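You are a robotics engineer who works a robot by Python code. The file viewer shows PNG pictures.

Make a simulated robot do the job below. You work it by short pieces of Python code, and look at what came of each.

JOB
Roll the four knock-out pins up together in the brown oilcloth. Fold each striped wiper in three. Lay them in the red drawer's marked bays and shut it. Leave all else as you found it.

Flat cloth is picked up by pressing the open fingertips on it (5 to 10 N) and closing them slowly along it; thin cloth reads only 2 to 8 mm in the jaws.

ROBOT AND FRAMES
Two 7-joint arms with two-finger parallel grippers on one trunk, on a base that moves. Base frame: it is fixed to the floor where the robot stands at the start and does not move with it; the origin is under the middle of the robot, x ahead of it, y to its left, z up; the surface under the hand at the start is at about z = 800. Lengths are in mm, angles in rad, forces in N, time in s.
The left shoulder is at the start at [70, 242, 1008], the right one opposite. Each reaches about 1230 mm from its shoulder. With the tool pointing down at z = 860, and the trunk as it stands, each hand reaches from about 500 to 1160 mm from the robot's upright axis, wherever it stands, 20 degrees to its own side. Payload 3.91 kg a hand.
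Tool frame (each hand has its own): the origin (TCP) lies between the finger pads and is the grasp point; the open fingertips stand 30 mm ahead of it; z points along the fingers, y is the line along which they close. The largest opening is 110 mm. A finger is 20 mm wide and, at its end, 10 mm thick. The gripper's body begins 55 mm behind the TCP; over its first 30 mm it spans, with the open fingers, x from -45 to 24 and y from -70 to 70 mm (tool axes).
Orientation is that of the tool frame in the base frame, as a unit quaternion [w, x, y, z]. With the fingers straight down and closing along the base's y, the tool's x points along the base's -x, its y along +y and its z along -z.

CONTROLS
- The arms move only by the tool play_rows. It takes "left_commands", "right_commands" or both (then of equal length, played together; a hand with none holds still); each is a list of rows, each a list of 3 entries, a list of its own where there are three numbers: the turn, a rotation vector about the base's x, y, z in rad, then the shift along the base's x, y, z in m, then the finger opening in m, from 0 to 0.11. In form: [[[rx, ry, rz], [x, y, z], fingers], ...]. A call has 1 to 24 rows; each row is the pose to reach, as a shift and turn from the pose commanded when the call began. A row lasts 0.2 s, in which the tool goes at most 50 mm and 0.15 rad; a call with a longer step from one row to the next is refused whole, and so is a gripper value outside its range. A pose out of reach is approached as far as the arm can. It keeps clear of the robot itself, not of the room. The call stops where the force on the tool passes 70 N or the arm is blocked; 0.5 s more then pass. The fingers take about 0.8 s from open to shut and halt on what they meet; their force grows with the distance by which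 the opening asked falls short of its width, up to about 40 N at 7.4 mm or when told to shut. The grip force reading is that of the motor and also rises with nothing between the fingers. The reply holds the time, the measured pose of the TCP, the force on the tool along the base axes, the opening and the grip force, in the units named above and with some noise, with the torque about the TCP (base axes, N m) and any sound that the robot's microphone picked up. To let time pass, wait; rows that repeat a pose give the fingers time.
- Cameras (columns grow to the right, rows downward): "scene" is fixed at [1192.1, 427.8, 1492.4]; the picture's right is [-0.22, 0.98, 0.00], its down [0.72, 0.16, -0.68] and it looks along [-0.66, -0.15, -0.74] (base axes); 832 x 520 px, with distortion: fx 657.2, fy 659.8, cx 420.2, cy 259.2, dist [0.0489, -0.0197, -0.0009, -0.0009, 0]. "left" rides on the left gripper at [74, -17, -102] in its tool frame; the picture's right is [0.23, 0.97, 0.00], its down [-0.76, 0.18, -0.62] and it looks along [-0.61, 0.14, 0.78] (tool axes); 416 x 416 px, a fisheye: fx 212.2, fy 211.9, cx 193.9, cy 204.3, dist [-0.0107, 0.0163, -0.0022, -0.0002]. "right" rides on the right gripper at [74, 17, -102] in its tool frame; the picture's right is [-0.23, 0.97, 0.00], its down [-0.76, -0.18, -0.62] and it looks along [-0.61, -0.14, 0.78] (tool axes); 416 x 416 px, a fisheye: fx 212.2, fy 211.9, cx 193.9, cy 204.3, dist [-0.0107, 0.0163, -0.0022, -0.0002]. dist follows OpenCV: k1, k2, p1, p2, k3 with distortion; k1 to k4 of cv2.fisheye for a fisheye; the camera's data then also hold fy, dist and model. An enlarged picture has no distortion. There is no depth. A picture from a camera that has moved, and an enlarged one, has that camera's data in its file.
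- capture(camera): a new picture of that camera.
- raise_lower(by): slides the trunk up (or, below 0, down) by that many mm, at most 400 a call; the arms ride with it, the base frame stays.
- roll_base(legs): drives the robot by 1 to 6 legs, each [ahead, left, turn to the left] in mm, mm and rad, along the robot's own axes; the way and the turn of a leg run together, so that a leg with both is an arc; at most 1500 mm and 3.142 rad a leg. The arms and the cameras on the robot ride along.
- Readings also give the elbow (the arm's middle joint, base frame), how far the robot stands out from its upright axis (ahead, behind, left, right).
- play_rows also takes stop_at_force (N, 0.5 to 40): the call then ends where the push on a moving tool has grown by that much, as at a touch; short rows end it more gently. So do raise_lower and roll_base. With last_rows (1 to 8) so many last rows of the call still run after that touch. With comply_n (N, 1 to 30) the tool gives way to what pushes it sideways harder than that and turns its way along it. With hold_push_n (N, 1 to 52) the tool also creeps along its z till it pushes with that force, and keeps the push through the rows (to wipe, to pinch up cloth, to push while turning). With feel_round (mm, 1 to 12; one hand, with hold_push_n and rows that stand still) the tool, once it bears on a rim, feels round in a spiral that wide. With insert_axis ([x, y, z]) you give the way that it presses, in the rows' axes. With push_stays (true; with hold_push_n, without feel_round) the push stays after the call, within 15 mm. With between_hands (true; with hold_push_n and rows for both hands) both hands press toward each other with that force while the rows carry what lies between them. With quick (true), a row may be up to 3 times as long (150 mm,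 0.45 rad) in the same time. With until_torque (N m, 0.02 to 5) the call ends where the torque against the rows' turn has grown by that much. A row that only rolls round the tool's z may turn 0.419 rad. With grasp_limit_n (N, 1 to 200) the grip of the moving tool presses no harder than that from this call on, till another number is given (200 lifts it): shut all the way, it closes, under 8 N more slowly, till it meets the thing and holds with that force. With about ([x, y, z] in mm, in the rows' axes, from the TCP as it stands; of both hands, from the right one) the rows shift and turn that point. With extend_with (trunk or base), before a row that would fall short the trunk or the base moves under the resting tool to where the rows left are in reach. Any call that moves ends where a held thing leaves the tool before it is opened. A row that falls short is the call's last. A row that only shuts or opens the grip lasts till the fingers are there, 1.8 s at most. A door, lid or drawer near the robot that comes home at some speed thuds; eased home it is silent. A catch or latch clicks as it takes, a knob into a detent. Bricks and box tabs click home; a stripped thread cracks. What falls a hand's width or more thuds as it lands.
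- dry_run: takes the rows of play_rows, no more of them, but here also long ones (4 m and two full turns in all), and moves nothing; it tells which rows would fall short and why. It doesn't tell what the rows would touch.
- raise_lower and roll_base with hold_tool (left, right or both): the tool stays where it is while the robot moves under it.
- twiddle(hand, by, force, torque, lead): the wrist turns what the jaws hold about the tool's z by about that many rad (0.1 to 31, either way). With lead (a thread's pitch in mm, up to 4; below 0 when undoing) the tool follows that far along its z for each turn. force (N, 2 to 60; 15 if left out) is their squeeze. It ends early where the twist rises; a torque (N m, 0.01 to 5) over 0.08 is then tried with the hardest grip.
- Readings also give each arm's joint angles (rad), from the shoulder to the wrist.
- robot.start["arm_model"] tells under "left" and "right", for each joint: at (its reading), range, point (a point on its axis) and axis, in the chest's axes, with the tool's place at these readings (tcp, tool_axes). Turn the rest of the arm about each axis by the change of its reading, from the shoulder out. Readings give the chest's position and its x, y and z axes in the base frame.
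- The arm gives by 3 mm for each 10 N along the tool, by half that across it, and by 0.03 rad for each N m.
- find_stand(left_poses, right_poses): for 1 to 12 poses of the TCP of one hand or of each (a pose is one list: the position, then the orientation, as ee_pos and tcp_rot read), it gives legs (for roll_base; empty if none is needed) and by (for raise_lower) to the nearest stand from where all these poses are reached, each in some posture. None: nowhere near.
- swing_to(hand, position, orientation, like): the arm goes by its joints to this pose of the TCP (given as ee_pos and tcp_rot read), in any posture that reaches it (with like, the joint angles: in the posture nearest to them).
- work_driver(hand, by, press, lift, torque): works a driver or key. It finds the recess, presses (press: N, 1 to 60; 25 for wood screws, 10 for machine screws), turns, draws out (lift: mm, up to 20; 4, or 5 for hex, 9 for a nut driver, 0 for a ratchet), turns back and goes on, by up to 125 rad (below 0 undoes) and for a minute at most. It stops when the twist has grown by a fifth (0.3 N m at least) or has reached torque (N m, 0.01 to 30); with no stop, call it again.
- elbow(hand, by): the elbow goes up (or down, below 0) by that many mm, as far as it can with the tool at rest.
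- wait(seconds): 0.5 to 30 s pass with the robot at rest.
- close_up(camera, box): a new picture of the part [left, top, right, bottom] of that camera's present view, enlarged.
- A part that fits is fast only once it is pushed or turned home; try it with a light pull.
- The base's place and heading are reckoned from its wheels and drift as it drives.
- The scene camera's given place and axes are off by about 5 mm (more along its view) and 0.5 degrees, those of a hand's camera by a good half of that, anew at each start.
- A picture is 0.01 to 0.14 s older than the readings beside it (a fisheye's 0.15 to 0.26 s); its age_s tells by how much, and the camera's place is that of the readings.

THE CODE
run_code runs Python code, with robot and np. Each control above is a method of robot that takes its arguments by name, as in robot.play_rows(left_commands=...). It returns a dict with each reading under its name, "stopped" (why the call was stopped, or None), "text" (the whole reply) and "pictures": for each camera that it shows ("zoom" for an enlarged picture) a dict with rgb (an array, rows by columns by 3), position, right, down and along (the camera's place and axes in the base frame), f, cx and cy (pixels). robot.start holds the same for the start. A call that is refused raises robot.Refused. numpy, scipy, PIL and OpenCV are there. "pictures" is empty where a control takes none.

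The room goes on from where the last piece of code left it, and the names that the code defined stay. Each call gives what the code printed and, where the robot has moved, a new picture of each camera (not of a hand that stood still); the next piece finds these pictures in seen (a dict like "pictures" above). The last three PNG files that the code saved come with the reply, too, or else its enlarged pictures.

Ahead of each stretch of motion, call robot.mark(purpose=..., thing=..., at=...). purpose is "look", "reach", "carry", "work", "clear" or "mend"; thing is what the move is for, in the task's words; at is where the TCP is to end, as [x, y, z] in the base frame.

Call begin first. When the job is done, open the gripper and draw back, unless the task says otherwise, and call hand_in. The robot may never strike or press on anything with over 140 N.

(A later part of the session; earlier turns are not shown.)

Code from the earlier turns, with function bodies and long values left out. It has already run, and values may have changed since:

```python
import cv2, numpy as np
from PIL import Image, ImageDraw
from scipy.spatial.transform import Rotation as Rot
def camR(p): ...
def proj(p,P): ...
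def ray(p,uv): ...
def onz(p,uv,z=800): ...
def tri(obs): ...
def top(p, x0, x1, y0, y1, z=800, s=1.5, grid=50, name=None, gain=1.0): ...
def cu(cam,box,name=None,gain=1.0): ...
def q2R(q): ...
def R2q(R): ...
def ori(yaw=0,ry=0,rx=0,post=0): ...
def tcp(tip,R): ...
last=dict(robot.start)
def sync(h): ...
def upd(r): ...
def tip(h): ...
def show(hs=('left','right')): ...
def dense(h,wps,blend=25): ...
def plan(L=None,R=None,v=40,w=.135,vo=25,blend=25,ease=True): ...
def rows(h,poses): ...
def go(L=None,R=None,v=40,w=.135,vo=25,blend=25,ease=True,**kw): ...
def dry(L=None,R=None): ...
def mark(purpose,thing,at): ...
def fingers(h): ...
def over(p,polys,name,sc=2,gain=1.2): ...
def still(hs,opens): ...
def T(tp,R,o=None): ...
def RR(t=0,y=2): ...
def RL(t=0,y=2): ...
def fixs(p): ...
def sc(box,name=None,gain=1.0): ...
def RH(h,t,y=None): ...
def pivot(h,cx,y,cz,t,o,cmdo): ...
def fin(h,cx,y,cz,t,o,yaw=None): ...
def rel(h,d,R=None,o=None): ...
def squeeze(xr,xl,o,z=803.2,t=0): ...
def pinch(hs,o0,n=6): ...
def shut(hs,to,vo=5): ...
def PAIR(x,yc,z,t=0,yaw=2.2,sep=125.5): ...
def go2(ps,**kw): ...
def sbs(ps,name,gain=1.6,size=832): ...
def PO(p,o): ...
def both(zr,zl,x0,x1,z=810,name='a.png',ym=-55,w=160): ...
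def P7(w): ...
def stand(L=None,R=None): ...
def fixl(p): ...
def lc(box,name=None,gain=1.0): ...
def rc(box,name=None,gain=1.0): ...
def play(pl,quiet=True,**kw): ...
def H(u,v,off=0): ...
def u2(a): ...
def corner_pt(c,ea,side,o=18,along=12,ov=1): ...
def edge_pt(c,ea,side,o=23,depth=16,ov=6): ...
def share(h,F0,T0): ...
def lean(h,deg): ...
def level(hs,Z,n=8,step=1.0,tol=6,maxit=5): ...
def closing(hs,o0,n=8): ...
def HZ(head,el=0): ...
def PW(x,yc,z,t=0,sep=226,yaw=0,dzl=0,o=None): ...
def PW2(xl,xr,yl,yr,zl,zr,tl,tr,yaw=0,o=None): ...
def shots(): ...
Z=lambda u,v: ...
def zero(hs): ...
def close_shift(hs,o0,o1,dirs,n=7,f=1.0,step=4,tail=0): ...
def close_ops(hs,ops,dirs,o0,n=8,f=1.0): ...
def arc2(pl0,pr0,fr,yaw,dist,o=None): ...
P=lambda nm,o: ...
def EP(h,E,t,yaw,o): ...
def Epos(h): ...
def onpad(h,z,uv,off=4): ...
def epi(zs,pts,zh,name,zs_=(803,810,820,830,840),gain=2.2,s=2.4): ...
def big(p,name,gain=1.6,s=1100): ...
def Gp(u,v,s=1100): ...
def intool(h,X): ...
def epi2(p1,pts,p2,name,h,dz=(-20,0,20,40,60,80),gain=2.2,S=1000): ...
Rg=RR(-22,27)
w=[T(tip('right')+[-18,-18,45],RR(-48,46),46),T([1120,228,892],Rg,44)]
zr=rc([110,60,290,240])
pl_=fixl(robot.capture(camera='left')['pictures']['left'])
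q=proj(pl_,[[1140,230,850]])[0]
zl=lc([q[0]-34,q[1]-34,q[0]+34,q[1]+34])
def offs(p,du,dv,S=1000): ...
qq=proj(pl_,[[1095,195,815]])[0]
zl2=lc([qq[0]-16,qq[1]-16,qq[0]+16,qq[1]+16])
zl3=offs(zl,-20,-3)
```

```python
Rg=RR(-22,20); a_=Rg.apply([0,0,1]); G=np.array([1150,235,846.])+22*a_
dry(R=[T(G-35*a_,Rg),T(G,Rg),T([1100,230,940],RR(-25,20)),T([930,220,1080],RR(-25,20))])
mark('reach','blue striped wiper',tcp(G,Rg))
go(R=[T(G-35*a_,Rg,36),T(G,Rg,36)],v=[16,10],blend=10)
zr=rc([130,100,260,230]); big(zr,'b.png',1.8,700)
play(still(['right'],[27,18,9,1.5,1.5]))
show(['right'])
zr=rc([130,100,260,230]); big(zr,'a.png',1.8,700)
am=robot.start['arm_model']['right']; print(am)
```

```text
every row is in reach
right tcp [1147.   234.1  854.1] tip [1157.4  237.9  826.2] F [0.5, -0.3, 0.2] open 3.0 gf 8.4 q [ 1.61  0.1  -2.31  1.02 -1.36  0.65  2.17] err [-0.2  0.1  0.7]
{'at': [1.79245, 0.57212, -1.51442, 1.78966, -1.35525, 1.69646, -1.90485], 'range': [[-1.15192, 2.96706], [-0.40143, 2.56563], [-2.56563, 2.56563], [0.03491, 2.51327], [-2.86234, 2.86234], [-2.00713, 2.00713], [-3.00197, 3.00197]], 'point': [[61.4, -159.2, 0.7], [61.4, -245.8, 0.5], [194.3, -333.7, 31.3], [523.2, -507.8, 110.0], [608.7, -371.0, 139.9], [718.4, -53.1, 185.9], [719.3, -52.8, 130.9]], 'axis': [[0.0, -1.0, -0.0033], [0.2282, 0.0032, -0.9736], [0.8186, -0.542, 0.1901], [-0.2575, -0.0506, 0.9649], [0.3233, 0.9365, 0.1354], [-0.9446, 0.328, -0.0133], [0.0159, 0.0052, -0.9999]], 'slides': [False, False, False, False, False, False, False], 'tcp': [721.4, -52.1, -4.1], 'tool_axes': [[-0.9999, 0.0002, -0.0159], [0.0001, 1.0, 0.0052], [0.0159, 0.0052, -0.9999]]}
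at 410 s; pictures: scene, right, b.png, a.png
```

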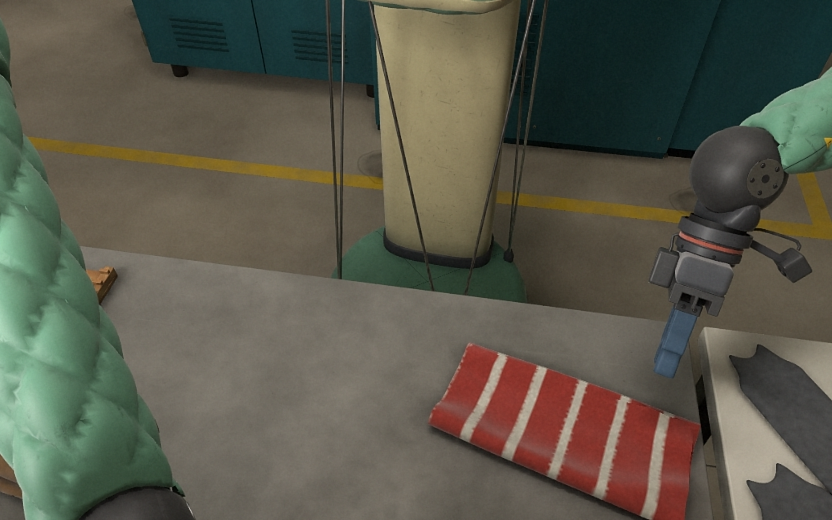

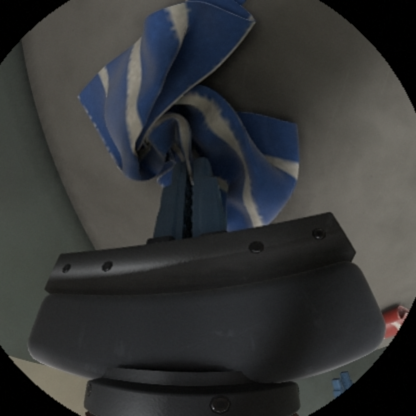

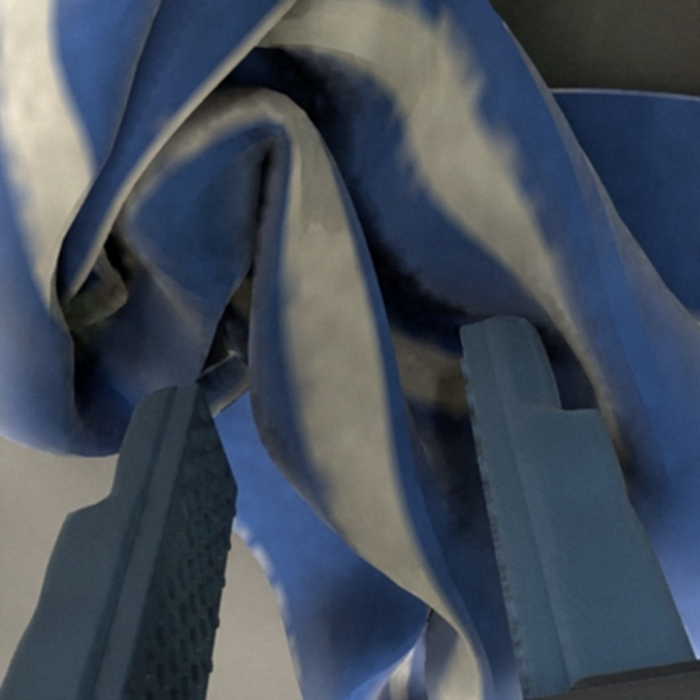

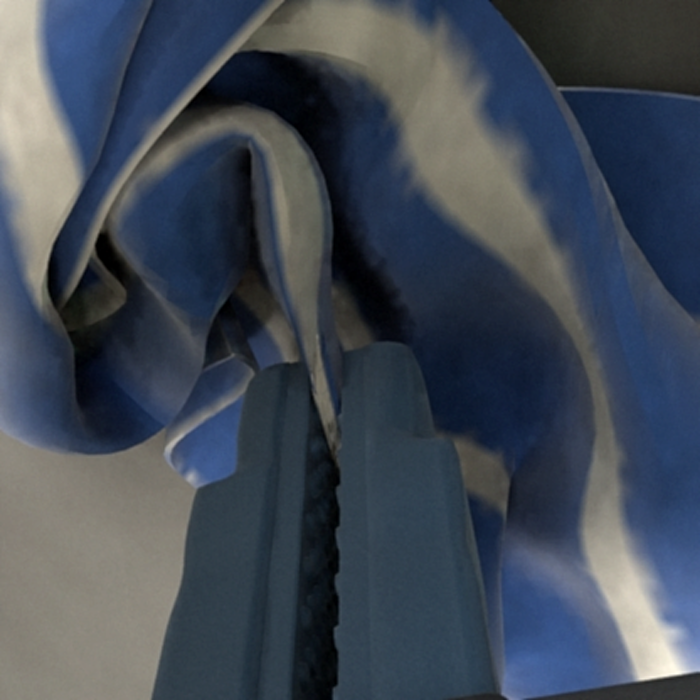

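```python
def FK(h,q):
    m=robot.start['arm_model'][h]; R=Rot.identity(); t=np.zeros(3); pts=[]
    for i in range(7):
        p=np.array(m['point'][i]); a=np.array(m['axis'][i]); a=a/np.linalg.norm(a)
        pts.append(R.apply(p)+t)
        Ri=Rot.from_rotvec(a*(q[i]-m['at'][i])); t=t+R.apply(p-Ri.apply(p)); R=R*Ri
    C=np.array(last['chest axes']).T; c=np.array(last['chest position'])
    f=lambda p:C@p+c
    return f(R.apply(m['tcp'])+t),C@R.as_matrix()@np.array(m['tool_axes']).T,[f(p) for p in pts]
p,Rm,_=FK('right',last['right_joint angles']); print(p.round(1),last['right_ee_pos'])
mark('work','blue striped wiper',[830,250,1315])
go(R=[T([1130,236,900],RR(-24,20),1.5),T([1040,230,1010],RR(-25,20),1.5),T([920,225,1110],RR(-25,20),1.5)],v=[22,36,40],blend=40)
show(['right'])
from scipy.optimize import least_squares
def IK(h,pose,q0):
    m=robot.start['arm_model'][h]; lo,hi=np.array(m['range']).T
    def res(q):
        p,Rm,_=FK(h,q); return np.r_[(p-pose[0]),300*(Rot.from_matrix(Rm)*pose[1].inv()).as_rotvec(),3*(q-q0)]
    return least_squares(res,np.clip(q0,lo+.01,hi-.01),bounds=(lo,hi)).x
q0=np.array(last['right_joint angles']); W=T([830,250,1285],RR(0,0))
qg=IK('right',W,np.array([1.6,0.3,-1.3,1.8,1.6,-1.8,0.])); print(qg.round(2))
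for s in np.linspace(0,1,9):
    p,Rm,pts=FK('right',q0+(qg-q0)*s); tp=p+30*Rm[:,2]; print(round(s,2),tp.round(),Rm[:,2].round(2),'wrist',pts[5].round(),'elbow',pts[3].round())
```

```text
[1142.6  232.1  864.3] [1147.0, 234.1, 854.1]
right tcp [ 907.2  220.3 1137.5] tip [ 919.2  224.5 1110.3] F [0.3, -0.4, 0.0] open 3.0 gf 8.9 q [ 2.04  0.44 -2.13  1.91 -1.7   0.91  2.75] err [-0.9 -0.4  0.3]
[ 1.63  0.39 -1.26  1.76  1.69 -1.89 -0.17]
0.0 [ 913.  221. 1118.] [ 0.41  0.14 -0.9 ] wrist [ 823.  190. 1316.] elbow [ 659. -238. 1518.]
0.12 [ 854.  346. 1162.] [ 0.16  0.59 -0.79] wrist [ 820.  216. 1336.] elbow [ 670. -233. 1498.]
0.25 [ 840.  434. 1261.] [ 0.1   0.89 -0.44] wrist [ 817.  237. 1358.] elbow [ 679. -229. 1477.]
0.38 [ 879.  463. 1363.] [ 0.29  0.95 -0.08] wrist [ 816.  254. 1381.] elbow [ 688. -225. 1456.]
0.5 [ 947.  440. 1416.] [0.6  0.8  0.04] wrist [ 815.  264. 1406.] elbow [ 695. -221. 1435.]
0.62 [ 997.  390. 1400.] [ 0.82  0.55 -0.14] wrist [ 816.  269. 1431.] elbow [ 702. -218. 1413.]
0.75 [ 993.  340. 1342.] [ 0.79  0.32 -0.52] wrist [ 819.  269. 1457.] elbow [ 707. -215. 1391.]
0.88 [ 927.  296. 1291.] [ 0.47  0.15 -0.87] wrist [ 823.  262. 1482.] elbow [ 711. -212. 1369.]
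1.0 [ 830.  250. 1285.] [ 0.  0. -1.] wrist [ 830.  250. 1505.] elbow [ 714. -210. 1346.]
at 414 s; pictures: scene, right
```

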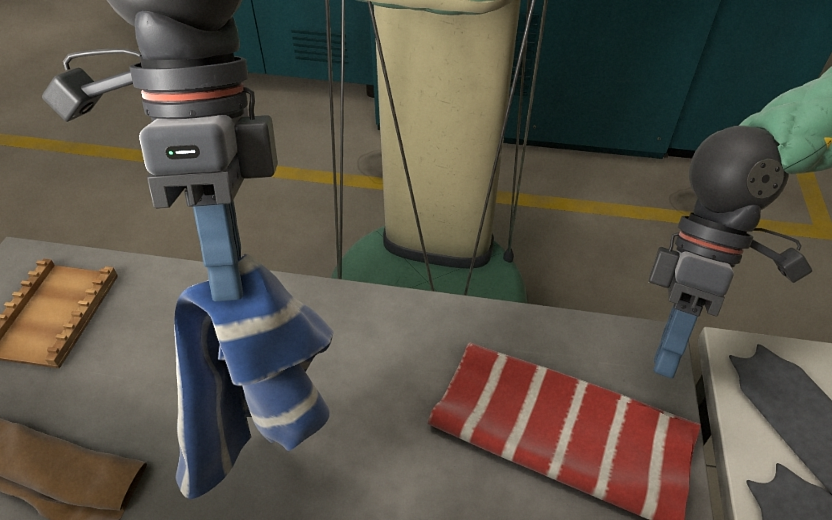

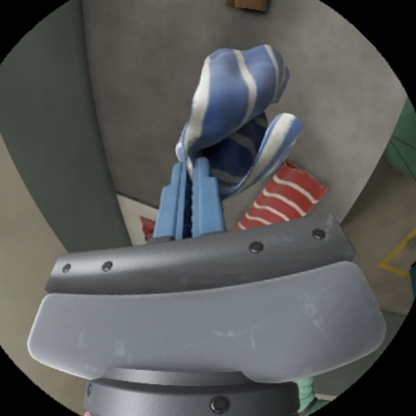

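```python
z1=sc([130,240,400,520],'s.png',1.5)
pl_=fixl(robot.capture(camera='left')['pictures']['left'])
print(proj(pl_,[[920,225,1110],[920,225,850]]))
zr=rc([150,30,330,210]); big(zr,'a.png',1.3,900)
```

```text
[[305.21  345.194]
 [236.731 268.342]]
at 417 s; pictures: s.png, a.png
```

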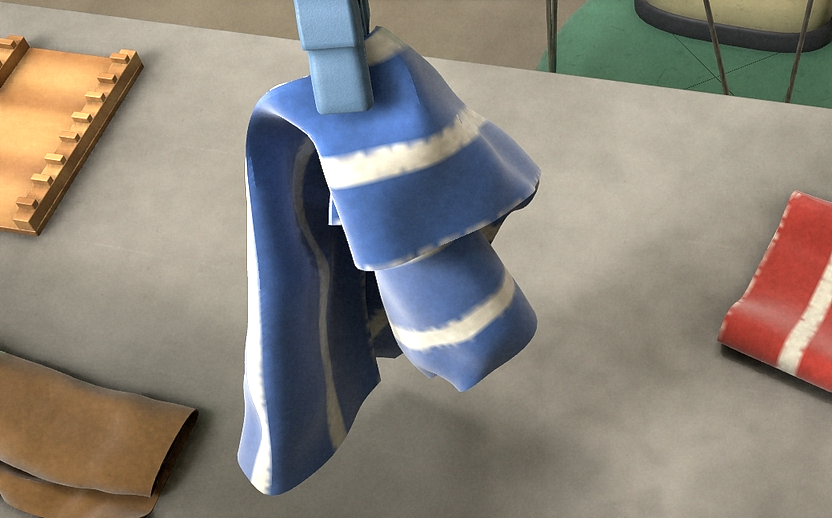

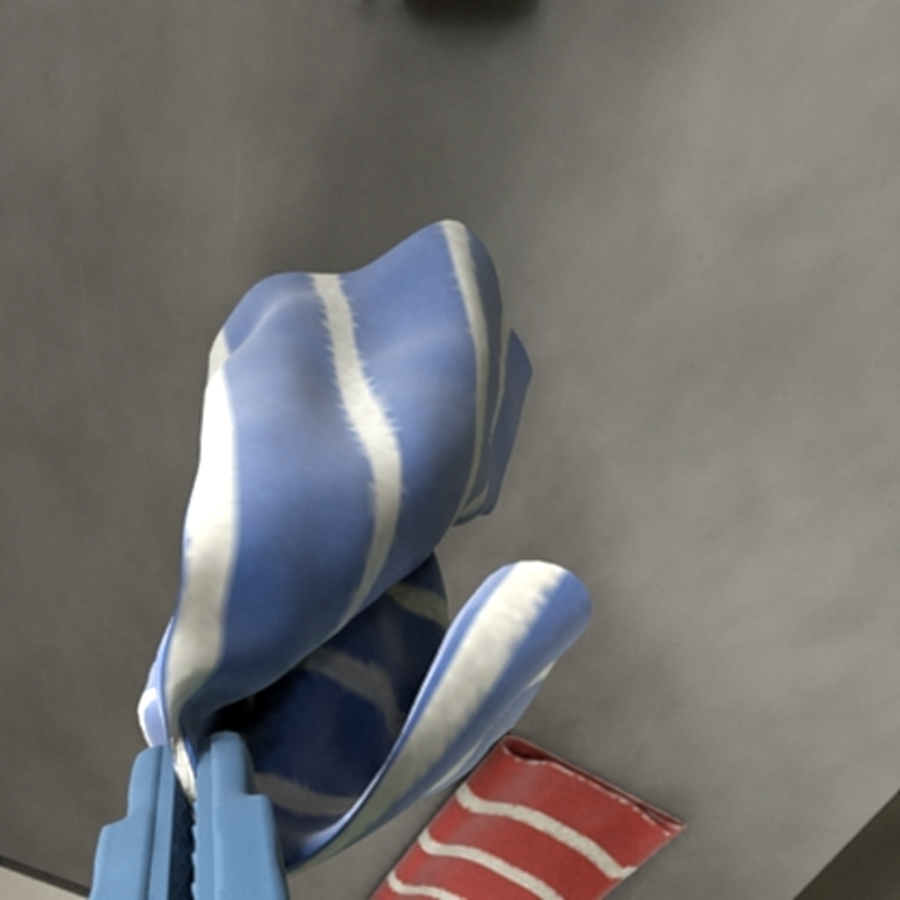

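```python
def HZL(head,el=0): return ori(-90,0,-90-el,head+90)   # left hand level, camera below
print(HZL(-90,0).apply([0,0,1]),HZL(-90,0).apply([1,0,0]),HZL(-90,-20).apply([0,0,1]))
wl=[T([770,560,990],RL(-10,0)*Rot.identity(),26),T([850,440,1110],HZL(-75,-20),28)]
wl[0]=T([770,540,1000],ori(-90,-10,-30,0),26)
wr=[T([895,228,1185],RR(-22,24),1.5),T([870,230,1255],RR(-20,28),1.5)]
dry(L=wl,R=wr)
```

```text
[ 0. -1. -0.] [-0.  0. -1.] [ 0.    -0.94  -0.342]
every row is in reach
at 417 s; pictures: scene
```

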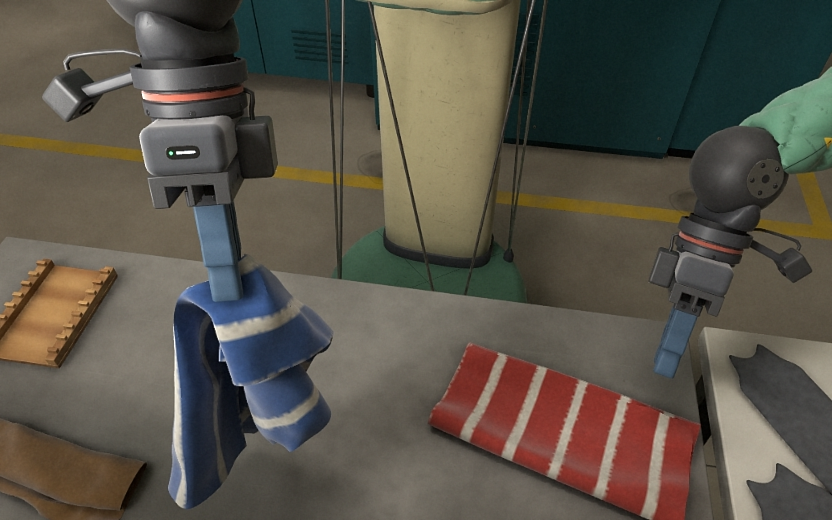

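```python
mark('reach','blue striped wiper',wl[-1][0])
go(L=wl,R=wr,v=36,blend=40)
robot.wait(seconds=1.0)
show()
z1=sc([60,60,460,420],'s.png',1.4)
zl=lc([70,0,330,260]); big(zl,'a.png',1.8,1000)
```

```text
left tcp [ 843.3  468.3 1120.1] tip [ 850.6  441.1 1109.9] F [1.2, 0.0, 0.1] open 28.9 gf 0.1 q [ 1.1   1.23 -1.24  1.99  2.42 -0.64 -1.16] err [ 0.6  1.1 -0.2]
right tcp [ 860.8  225.  1283.4] tip [ 869.9  229.8 1255.2] F [0.4, -0.5, -0.2] open 3.0 gf 9.0 q [ 2.18  0.49 -1.98  1.93 -1.38  1.08  2.45] err [-0.1 -0.2  0.2]
at 421 s; pictures: scene, right, left, s.png, a.png
```

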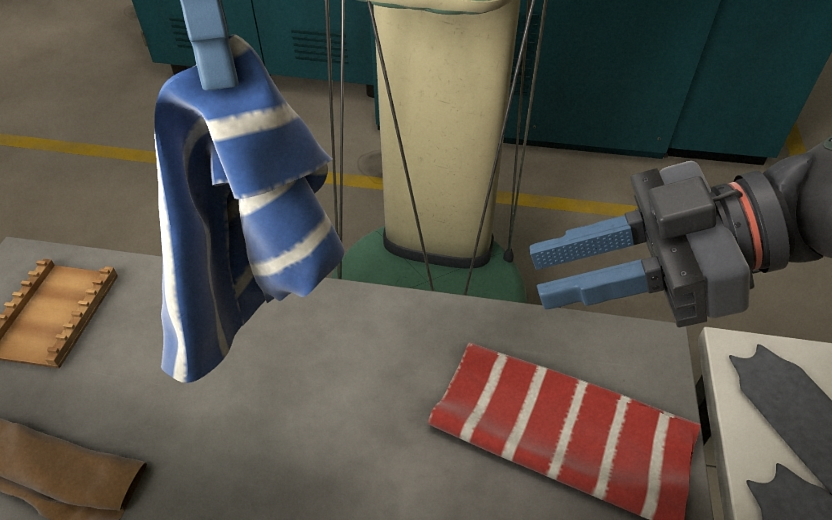

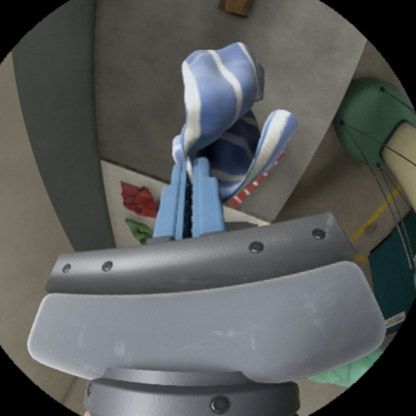

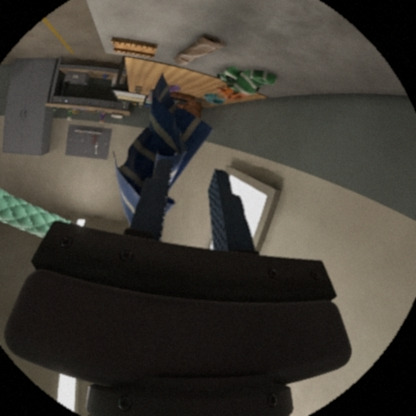

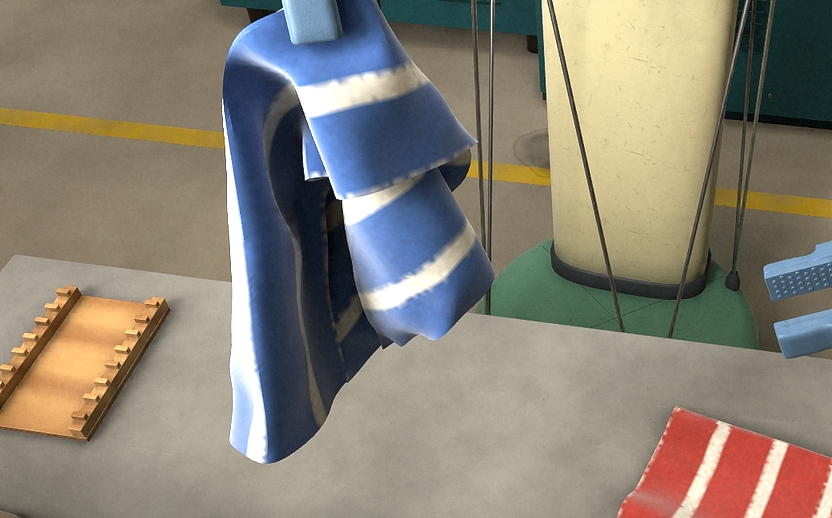

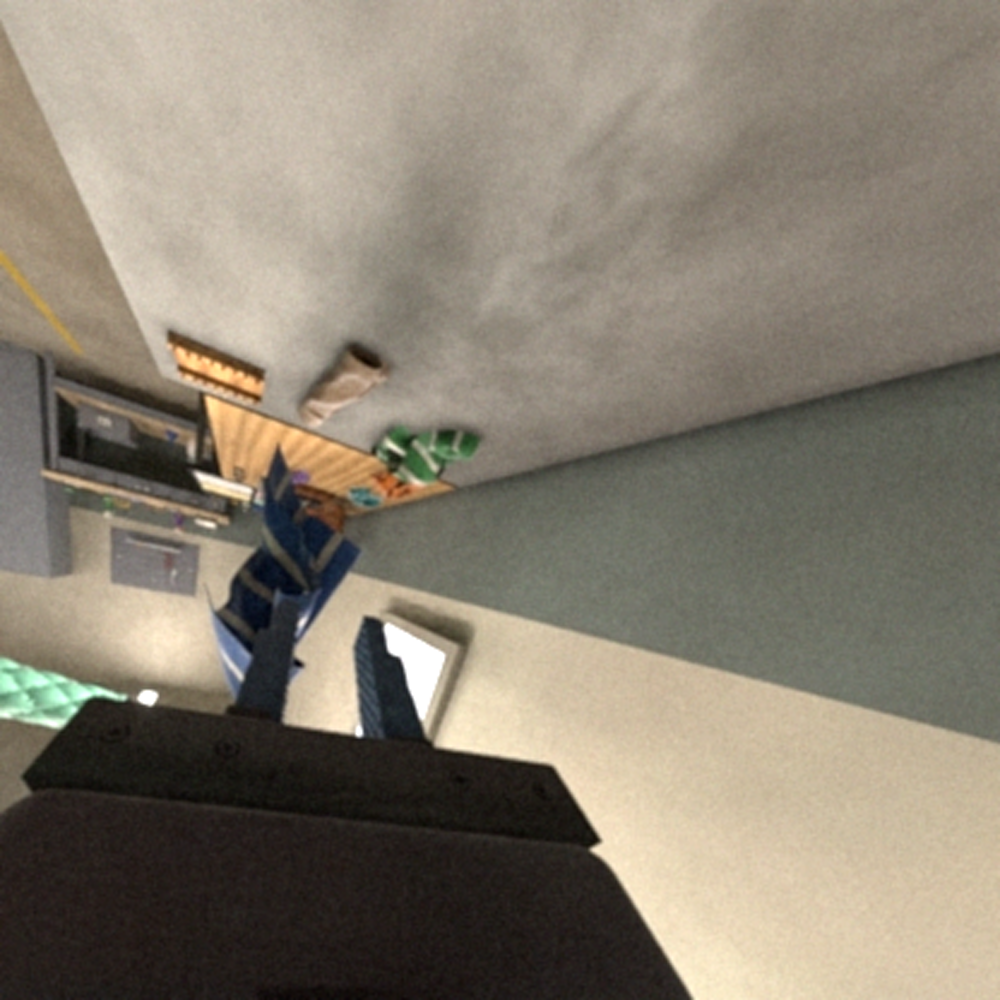

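```python
zl=lc([85,65,235,215]); 
im=np.clip(255*(zl['rgb']/255.*3.0)**0.8,0,255).astype(np.uint8); Image.fromarray(cv2.resize(im,(1100,1100),interpolation=cv2.INTER_CUBIC)).rotate(180).save('a.png')
z1=sc([130,120,400,400],'s.png',1.9)
zr=rc([160,30,310,200]); big(zr,'b.png',1.3,900)
```

```text
at 421 s; pictures: a.png, s.png, b.png
```

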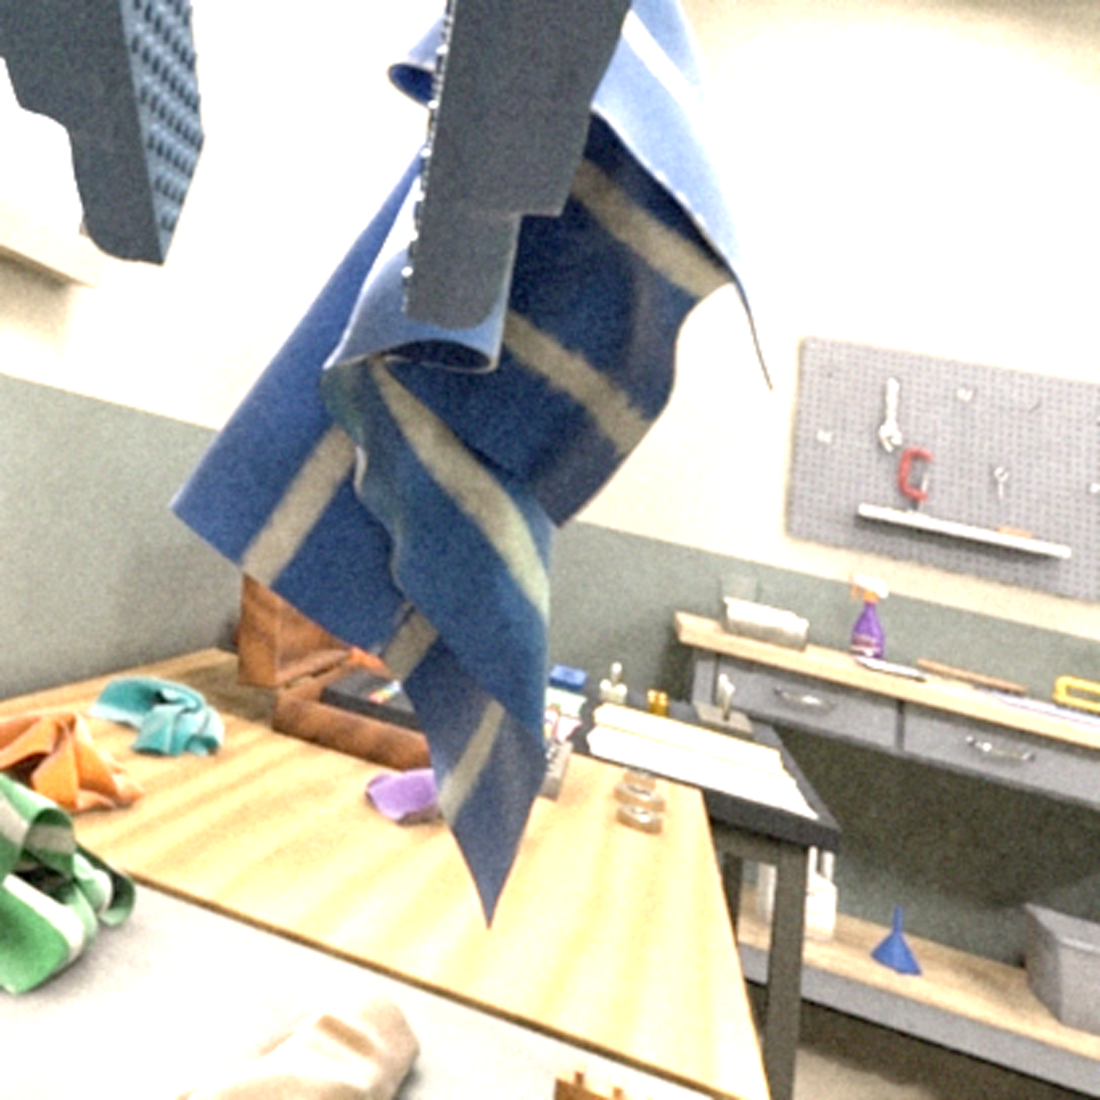

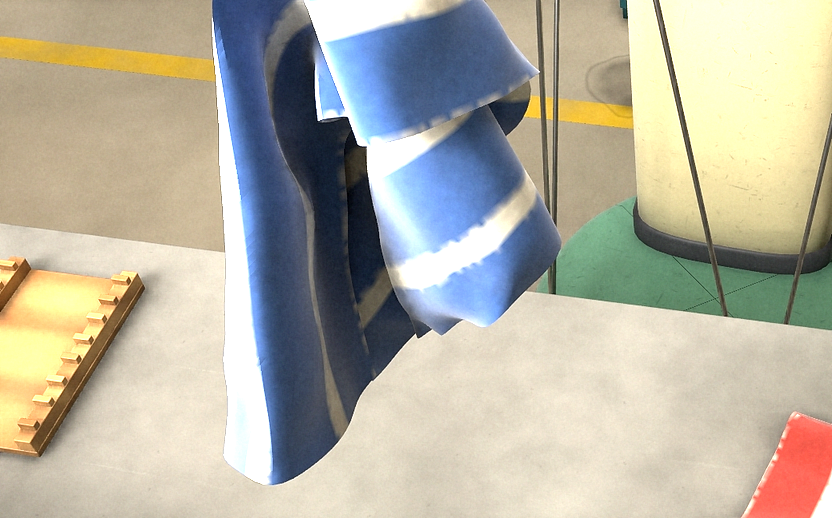

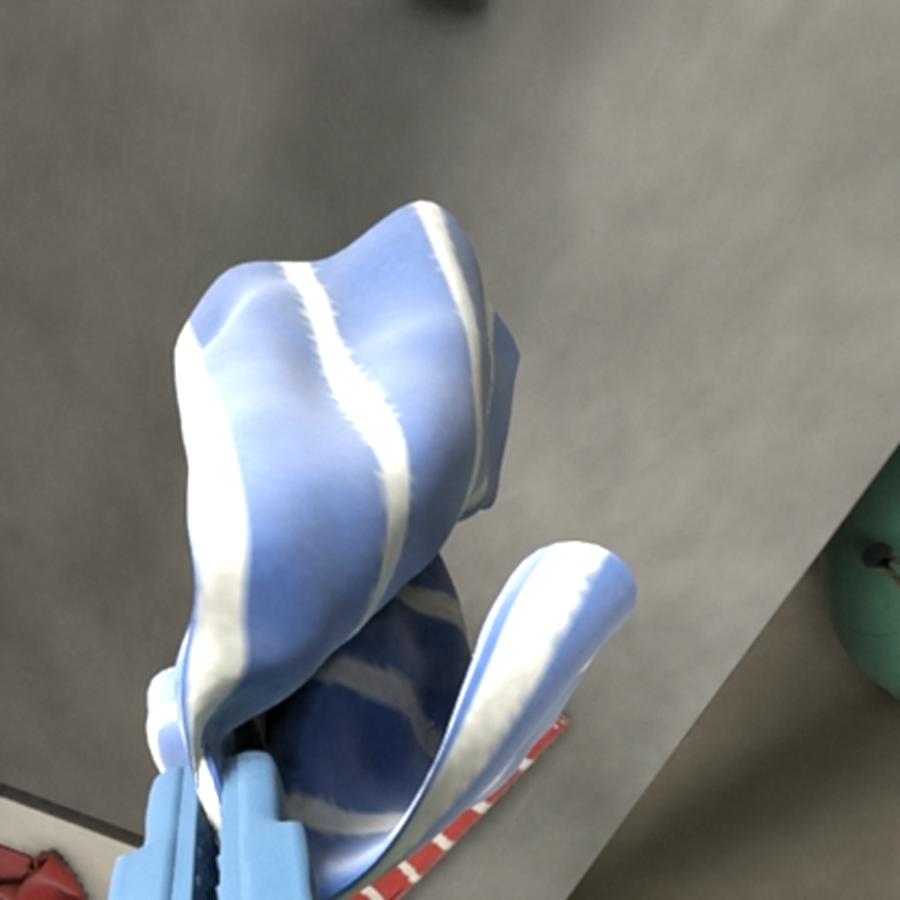

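```python
def Gr(u,v,s=1100): return Gp(s-1-u,s-1-v,s)
def epi3(p1,pts,p2,name,ds,gain=1.5,S=None):
    hgt,wid=p2['rgb'].shape[:2]; s=S or (2.4 if wid<500 else 1.5)
    im=cv2.resize(np.clip(p2['rgb']*gain,0,255).astype(np.uint8),None,fx=s,fy=s,interpolation=cv2.INTER_CUBIC); o=np.array(p1['position'])
    for j,uv in enumerate(pts):
        r=ray(p1,uv)[0]; Q=[o+r*d for d in ds]; q=(proj(p2,Q)+.5)*s-.5
        cv2.polylines(im,[q.round().astype(np.int32)],False,(255,0,0),1)
        for qq in q: cv2.circle(im,tuple(int(x) for x in qq.round()),2,(255,255,0),-1)
        cv2.putText(im,str(j),tuple(int(x) for x in q[0].round()+[4,0]),0,.5,(0,255,0),1)
        print(j,Q[0].round(),Q[-1].round())
    Image.fromarray(im).save(name)
pts=[Gr(771,388),Gr(738,280),Gr(660,180),Gr(488,925)]
epi3(zl,pts,z1,'s.png',range(260,441,20)); epi3(zl,pts,zr,'b.png',range(260,441,20),gain=1.1)
```

```text
0 [ 791.  323. 1117.] [ 788.  145. 1139.]
1 [ 799.  327. 1136.] [ 801.  150. 1172.]
2 [ 816.  332. 1154.] [ 830.  159. 1202.]
3 [ 829.  333. 1015.] [852. 161. 967.]
0 [ 791.  323. 1117.] [ 788.  145. 1139.]
1 [ 799.  327. 1136.] [ 801.  150. 1172.]
2 [ 816.  332. 1154.] [ 830.  159. 1202.]
3 [ 829.  333. 1015.] [852. 161. 967.]
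at 421 s; pictures: s.png, b.png
```

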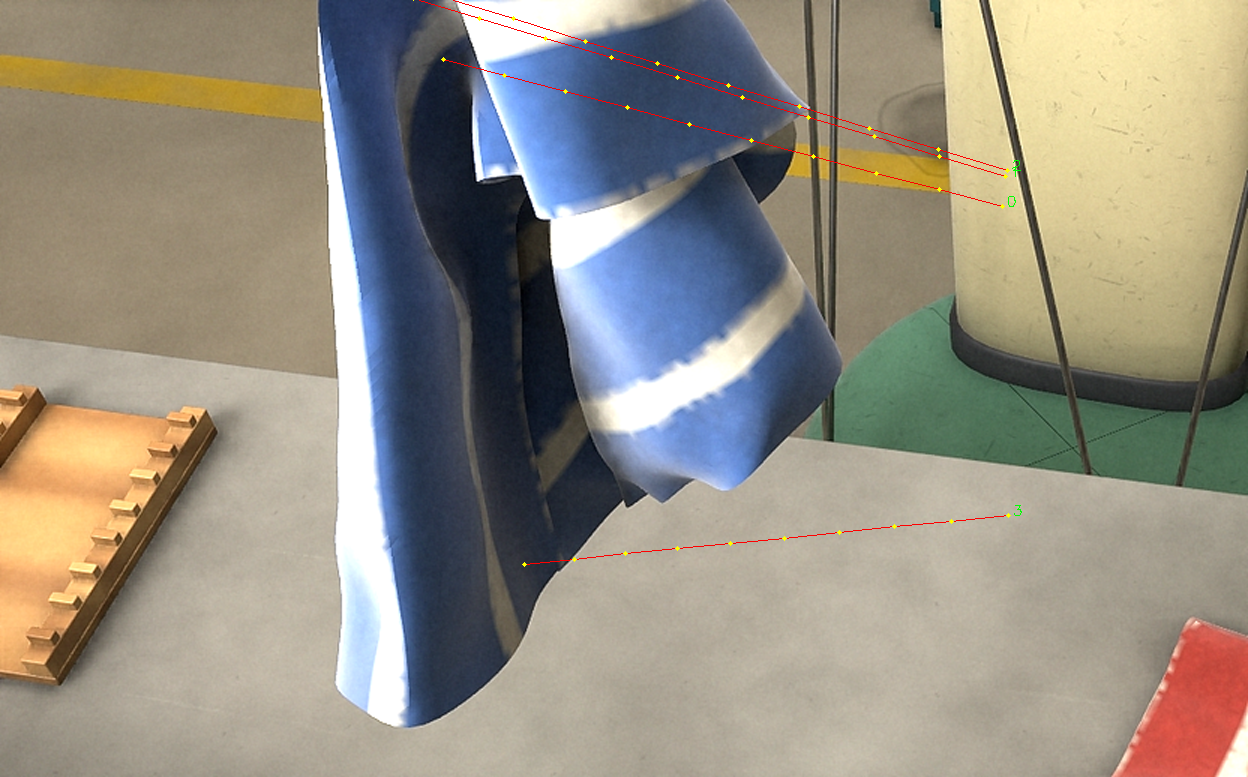

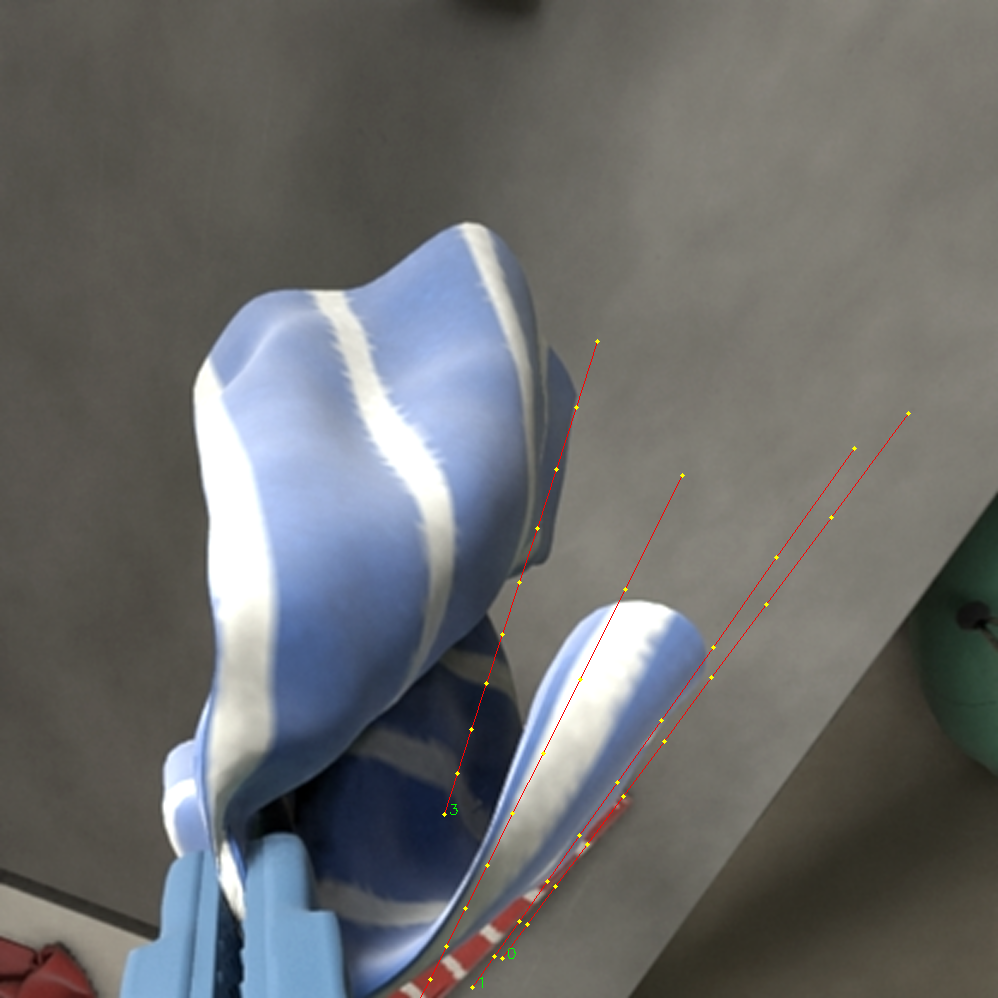

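```python
P('C3',tri([(zl,Gr(488,925)),(zr,Gp(520,355,900))]))
P('C3 stripe',tri([(zl,Gr(441,795)),(zr,Gp(494,313,900))]))
wr=[T([860,225,1295],RR(-8,100),1.5),T([850,215,1325],RR(0,172),1.5)]
wl=[T([858,435,1075],HZL(-80,0),28),T([865,420,1040],HZL(-82,18),28)]
dry(L=wl,R=wr)
```

```text
C3 [850.4 176.2 971.4] [0.6, 0.6]
C3 stripe [868.6 165.2 997. ] [2.0, 2.0]
every row is in reach
at 421 s; pictures: scene
```

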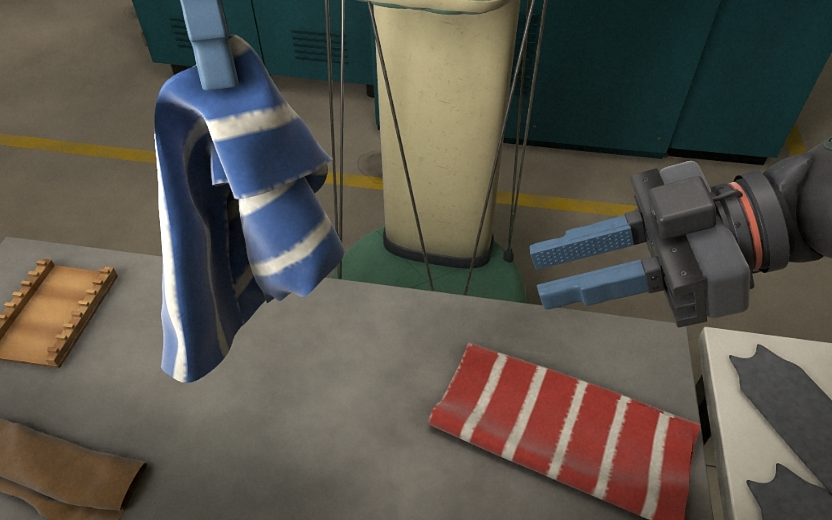

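```python
wr=[T([860,225,1295],RR(-8,95),1.5),T([850,215,1325],RR(0,162),1.5)]
wl=[T([858,435,1080],HZL(-78,-3),28),T([868,410,1030],HZL(-78,15),28)]
mark('reach','blue striped wiper',wl[-1][0])
go(L=wl,R=wr,v=30,w=.13,blend=20)
upd(robot.wait(seconds=1.5))
show(); print(last['left_elbow'],last['right_elbow'])
def upr(p,name,gain=3.0,S=1100):
    im=np.clip(255*(p['rgb']/255.*gain)**0.8,0,255).astype(np.uint8); Image.fromarray(cv2.resize(im,(S,S),interpolation=cv2.INTER_CUBIC)).rotate(180).save(name)
z1=sc([100,60,460,420],'s.png',1.6)
zl=lc([110,60,280,230]); upr(zl,'a.png',2.2)
```

```text
left tcp [ 862.4  438.4 1021.9] tip [ 868.3  410.  1029.7] F [1.5, -0.2, 0.1] open 28.9 gf 0.1 q [ 0.31  0.75 -0.42  1.76  2.6  -0.91 -1.59] err [ 0.4  0.1 -0.3]
right tcp [ 850.1  214.6 1355. ] tip [ 850.1  214.6 1325. ] F [0.0, -0.1, -0.4] open 3.0 gf 9.0 q [ 2.    0.47 -1.65  1.74 -1.18  1.62  0.01] err [ 0.1 -0.4  0. ]
[354.0, 802.0, 930.0] [654.0, -253.0, 1510.0]
at 427 s; pictures: scene, right, left, s.png, a.png
```

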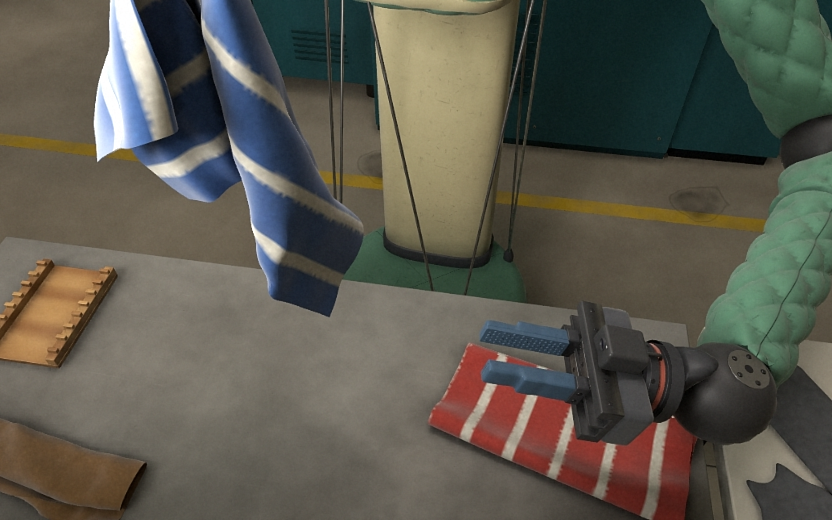

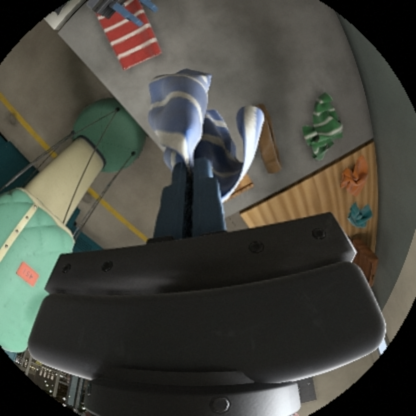

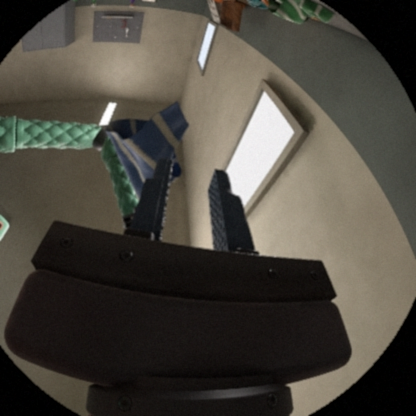

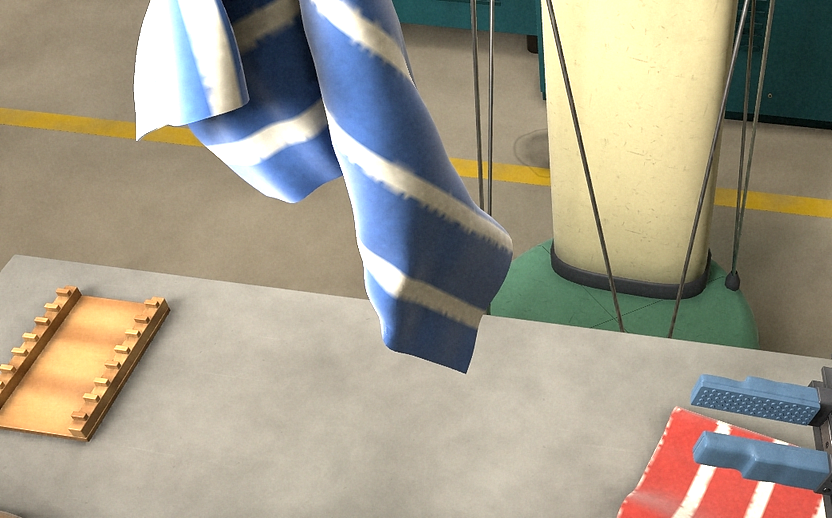

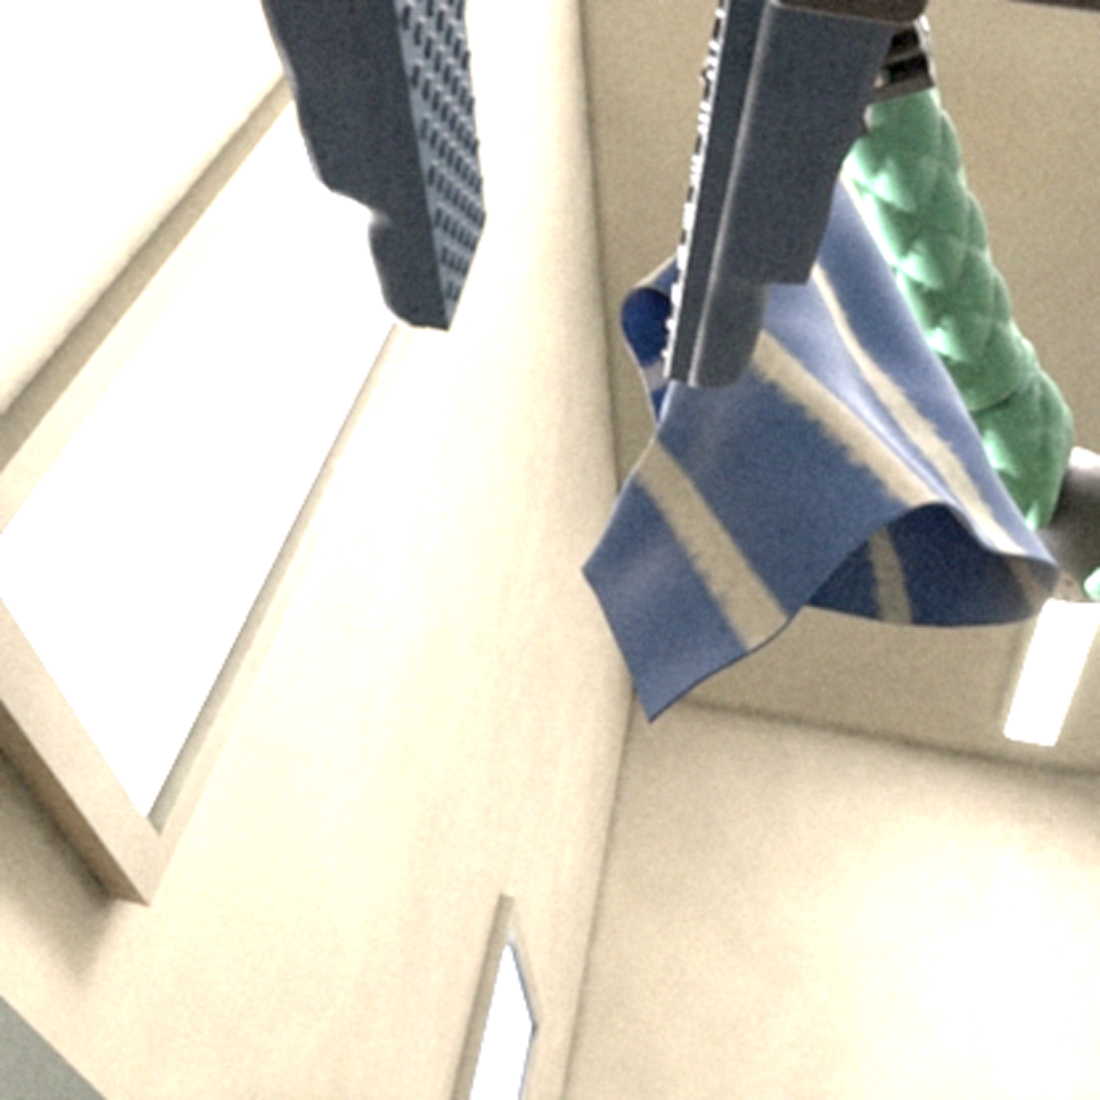

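```python
z1=sc([220,150,420,340],'s.png',1.6)
zl=lc([130,80,230,180]); upr(zl,'a.png',2.2,1000)
```

```text
at 430 s; pictures: s.png, a.png
```

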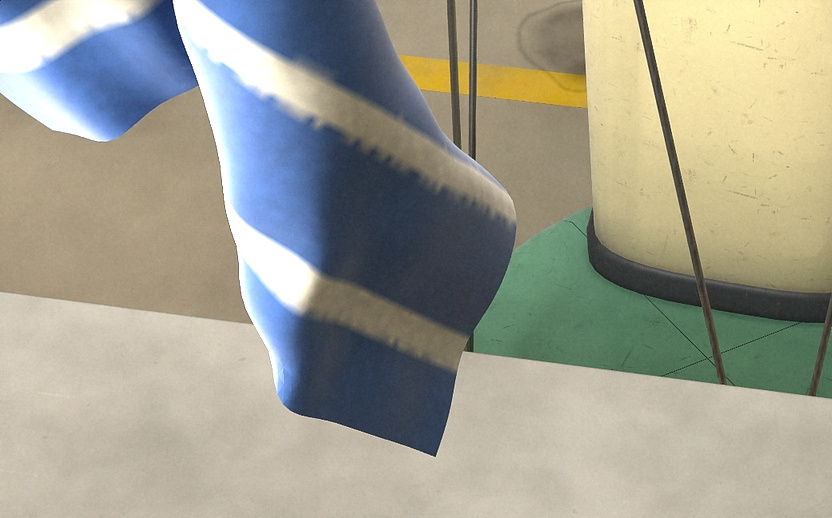

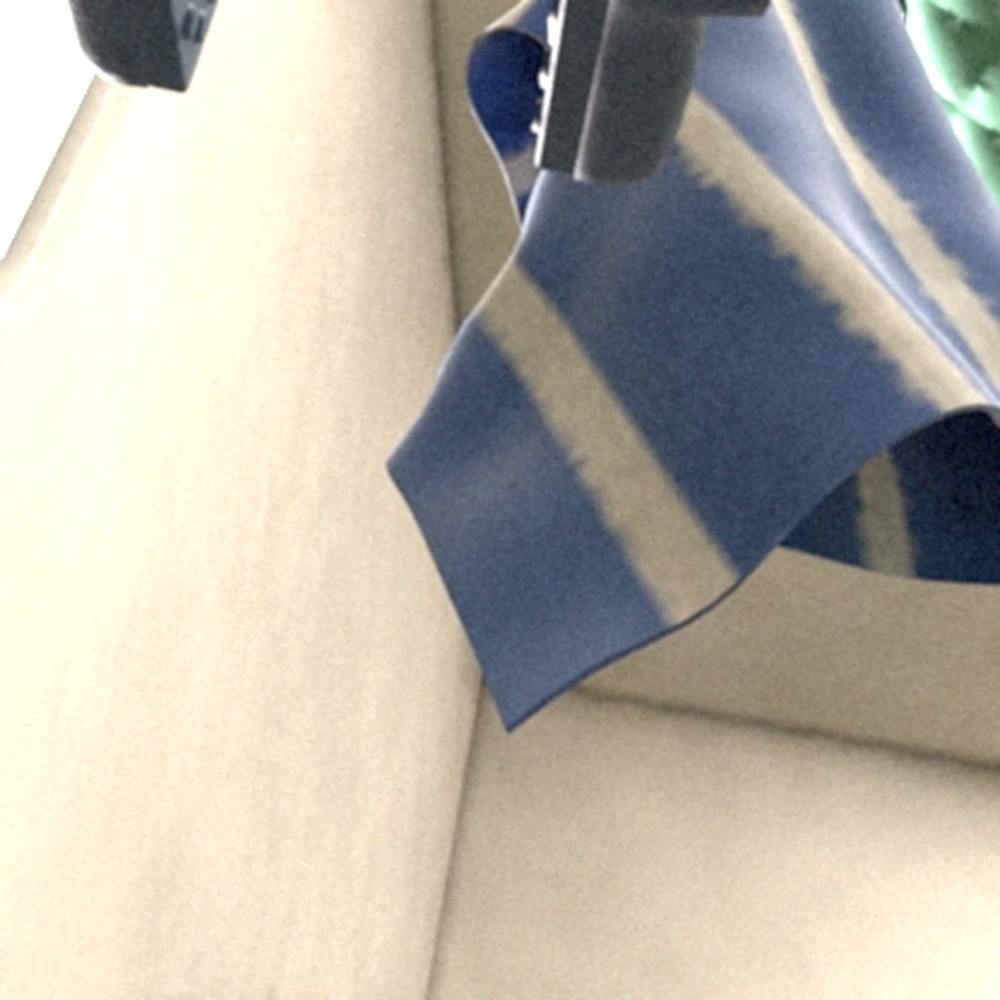

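```python
C,e=tri([(z1,(436,456)),(zl,Gr(509,732,1000))]); print('C',C.round(1),e)
S1,e=tri([(z1,(455,373)),(zl,Gr(671,627,1000))]); print('S1',S1.round(1),e,np.linalg.norm(S1-C))
S2,e=tri([(z1,(469,338)),(zl,Gr(740,577,1000))]); print('S2',S2.round(1),e)
S3,e=tri([(z1,(516,222)),(zl,Gr(943,412,1000))]); print('S3',S3.round(1),e)
Lg,e=tri([(z1,(290,410)),(zl,Gr(388,466,1000))]); print('L',Lg.round(1),e,np.linalg.norm(Lg-C))
es=(S1-C)/np.linalg.norm(S1-C); el_=(Lg-C); el_-=es*(el_@es); el_/=np.linalg.norm(el_); nn=np.cross(es,el_)
print(es.round(2),el_.round(2),nn.round(2),np.degrees(np.arctan2(el_[1],el_[0])),np.degrees(np.arcsin(el_[2])))
```

```text
C [ 872.2  276.5 1038.7] [1.4, 1.4]
S1 [ 851.8  278.  1055.6] [1.3, 1.3] 26.595275561747073
S2 [ 842.7  280.5 1062.8] [1.3, 1.3]
S3 [ 814.4  289.1 1087.7] [0.4, 0.4]
L [ 904.6  249.6 1093.9] [1.4, 1.4] 69.47783544872546
[-0.77  0.06  0.64] [ 0.57 -0.4   0.72] [0.29 0.92 0.27] -34.956478429974666 46.06273115453455
at 430 s; pictures: none, as the robot has not moved
```

```python
wr=[T([850,215,1325],RR(0,104),1.5)]
Rg=HZL(-76,20); a_=Rg.apply([0,0,1])
wl=[T(np.array([913,229,1048])-95*a_,Rg,28)]
dry(L=wl,R=wr)
mark('reach','blue striped wiper',wl[-1][0])
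go(L=wl,R=wr,v=14,w=.10)
upd(robot.wait(seconds=1.5))
show(); print(last['left_elbow'])
```

```text
every row is in reach
left tcp [ 885.1  343.5 1005.4] tip [ 891.9  316.1 1015.6] F [1.5, 0.2, 0.2] open 28.9 gf 0.1 q [ 0.31  0.51 -0.38  1.73  2.42 -0.88 -1.55] err [0.5 0.5 0.2]
right tcp [ 849.9  215.6 1355.7] tip [ 849.9  215.4 1325.7] F [-0.1, -0.3, -0.2] open 3.0 gf 9.8 q [ 2.1   0.46 -1.77  1.74 -1.11  1.54  0.98] err [-0.1  0.6  0.7]
[375.0, 697.0, 861.0]
at 435 s; pictures: scene, right, left
```

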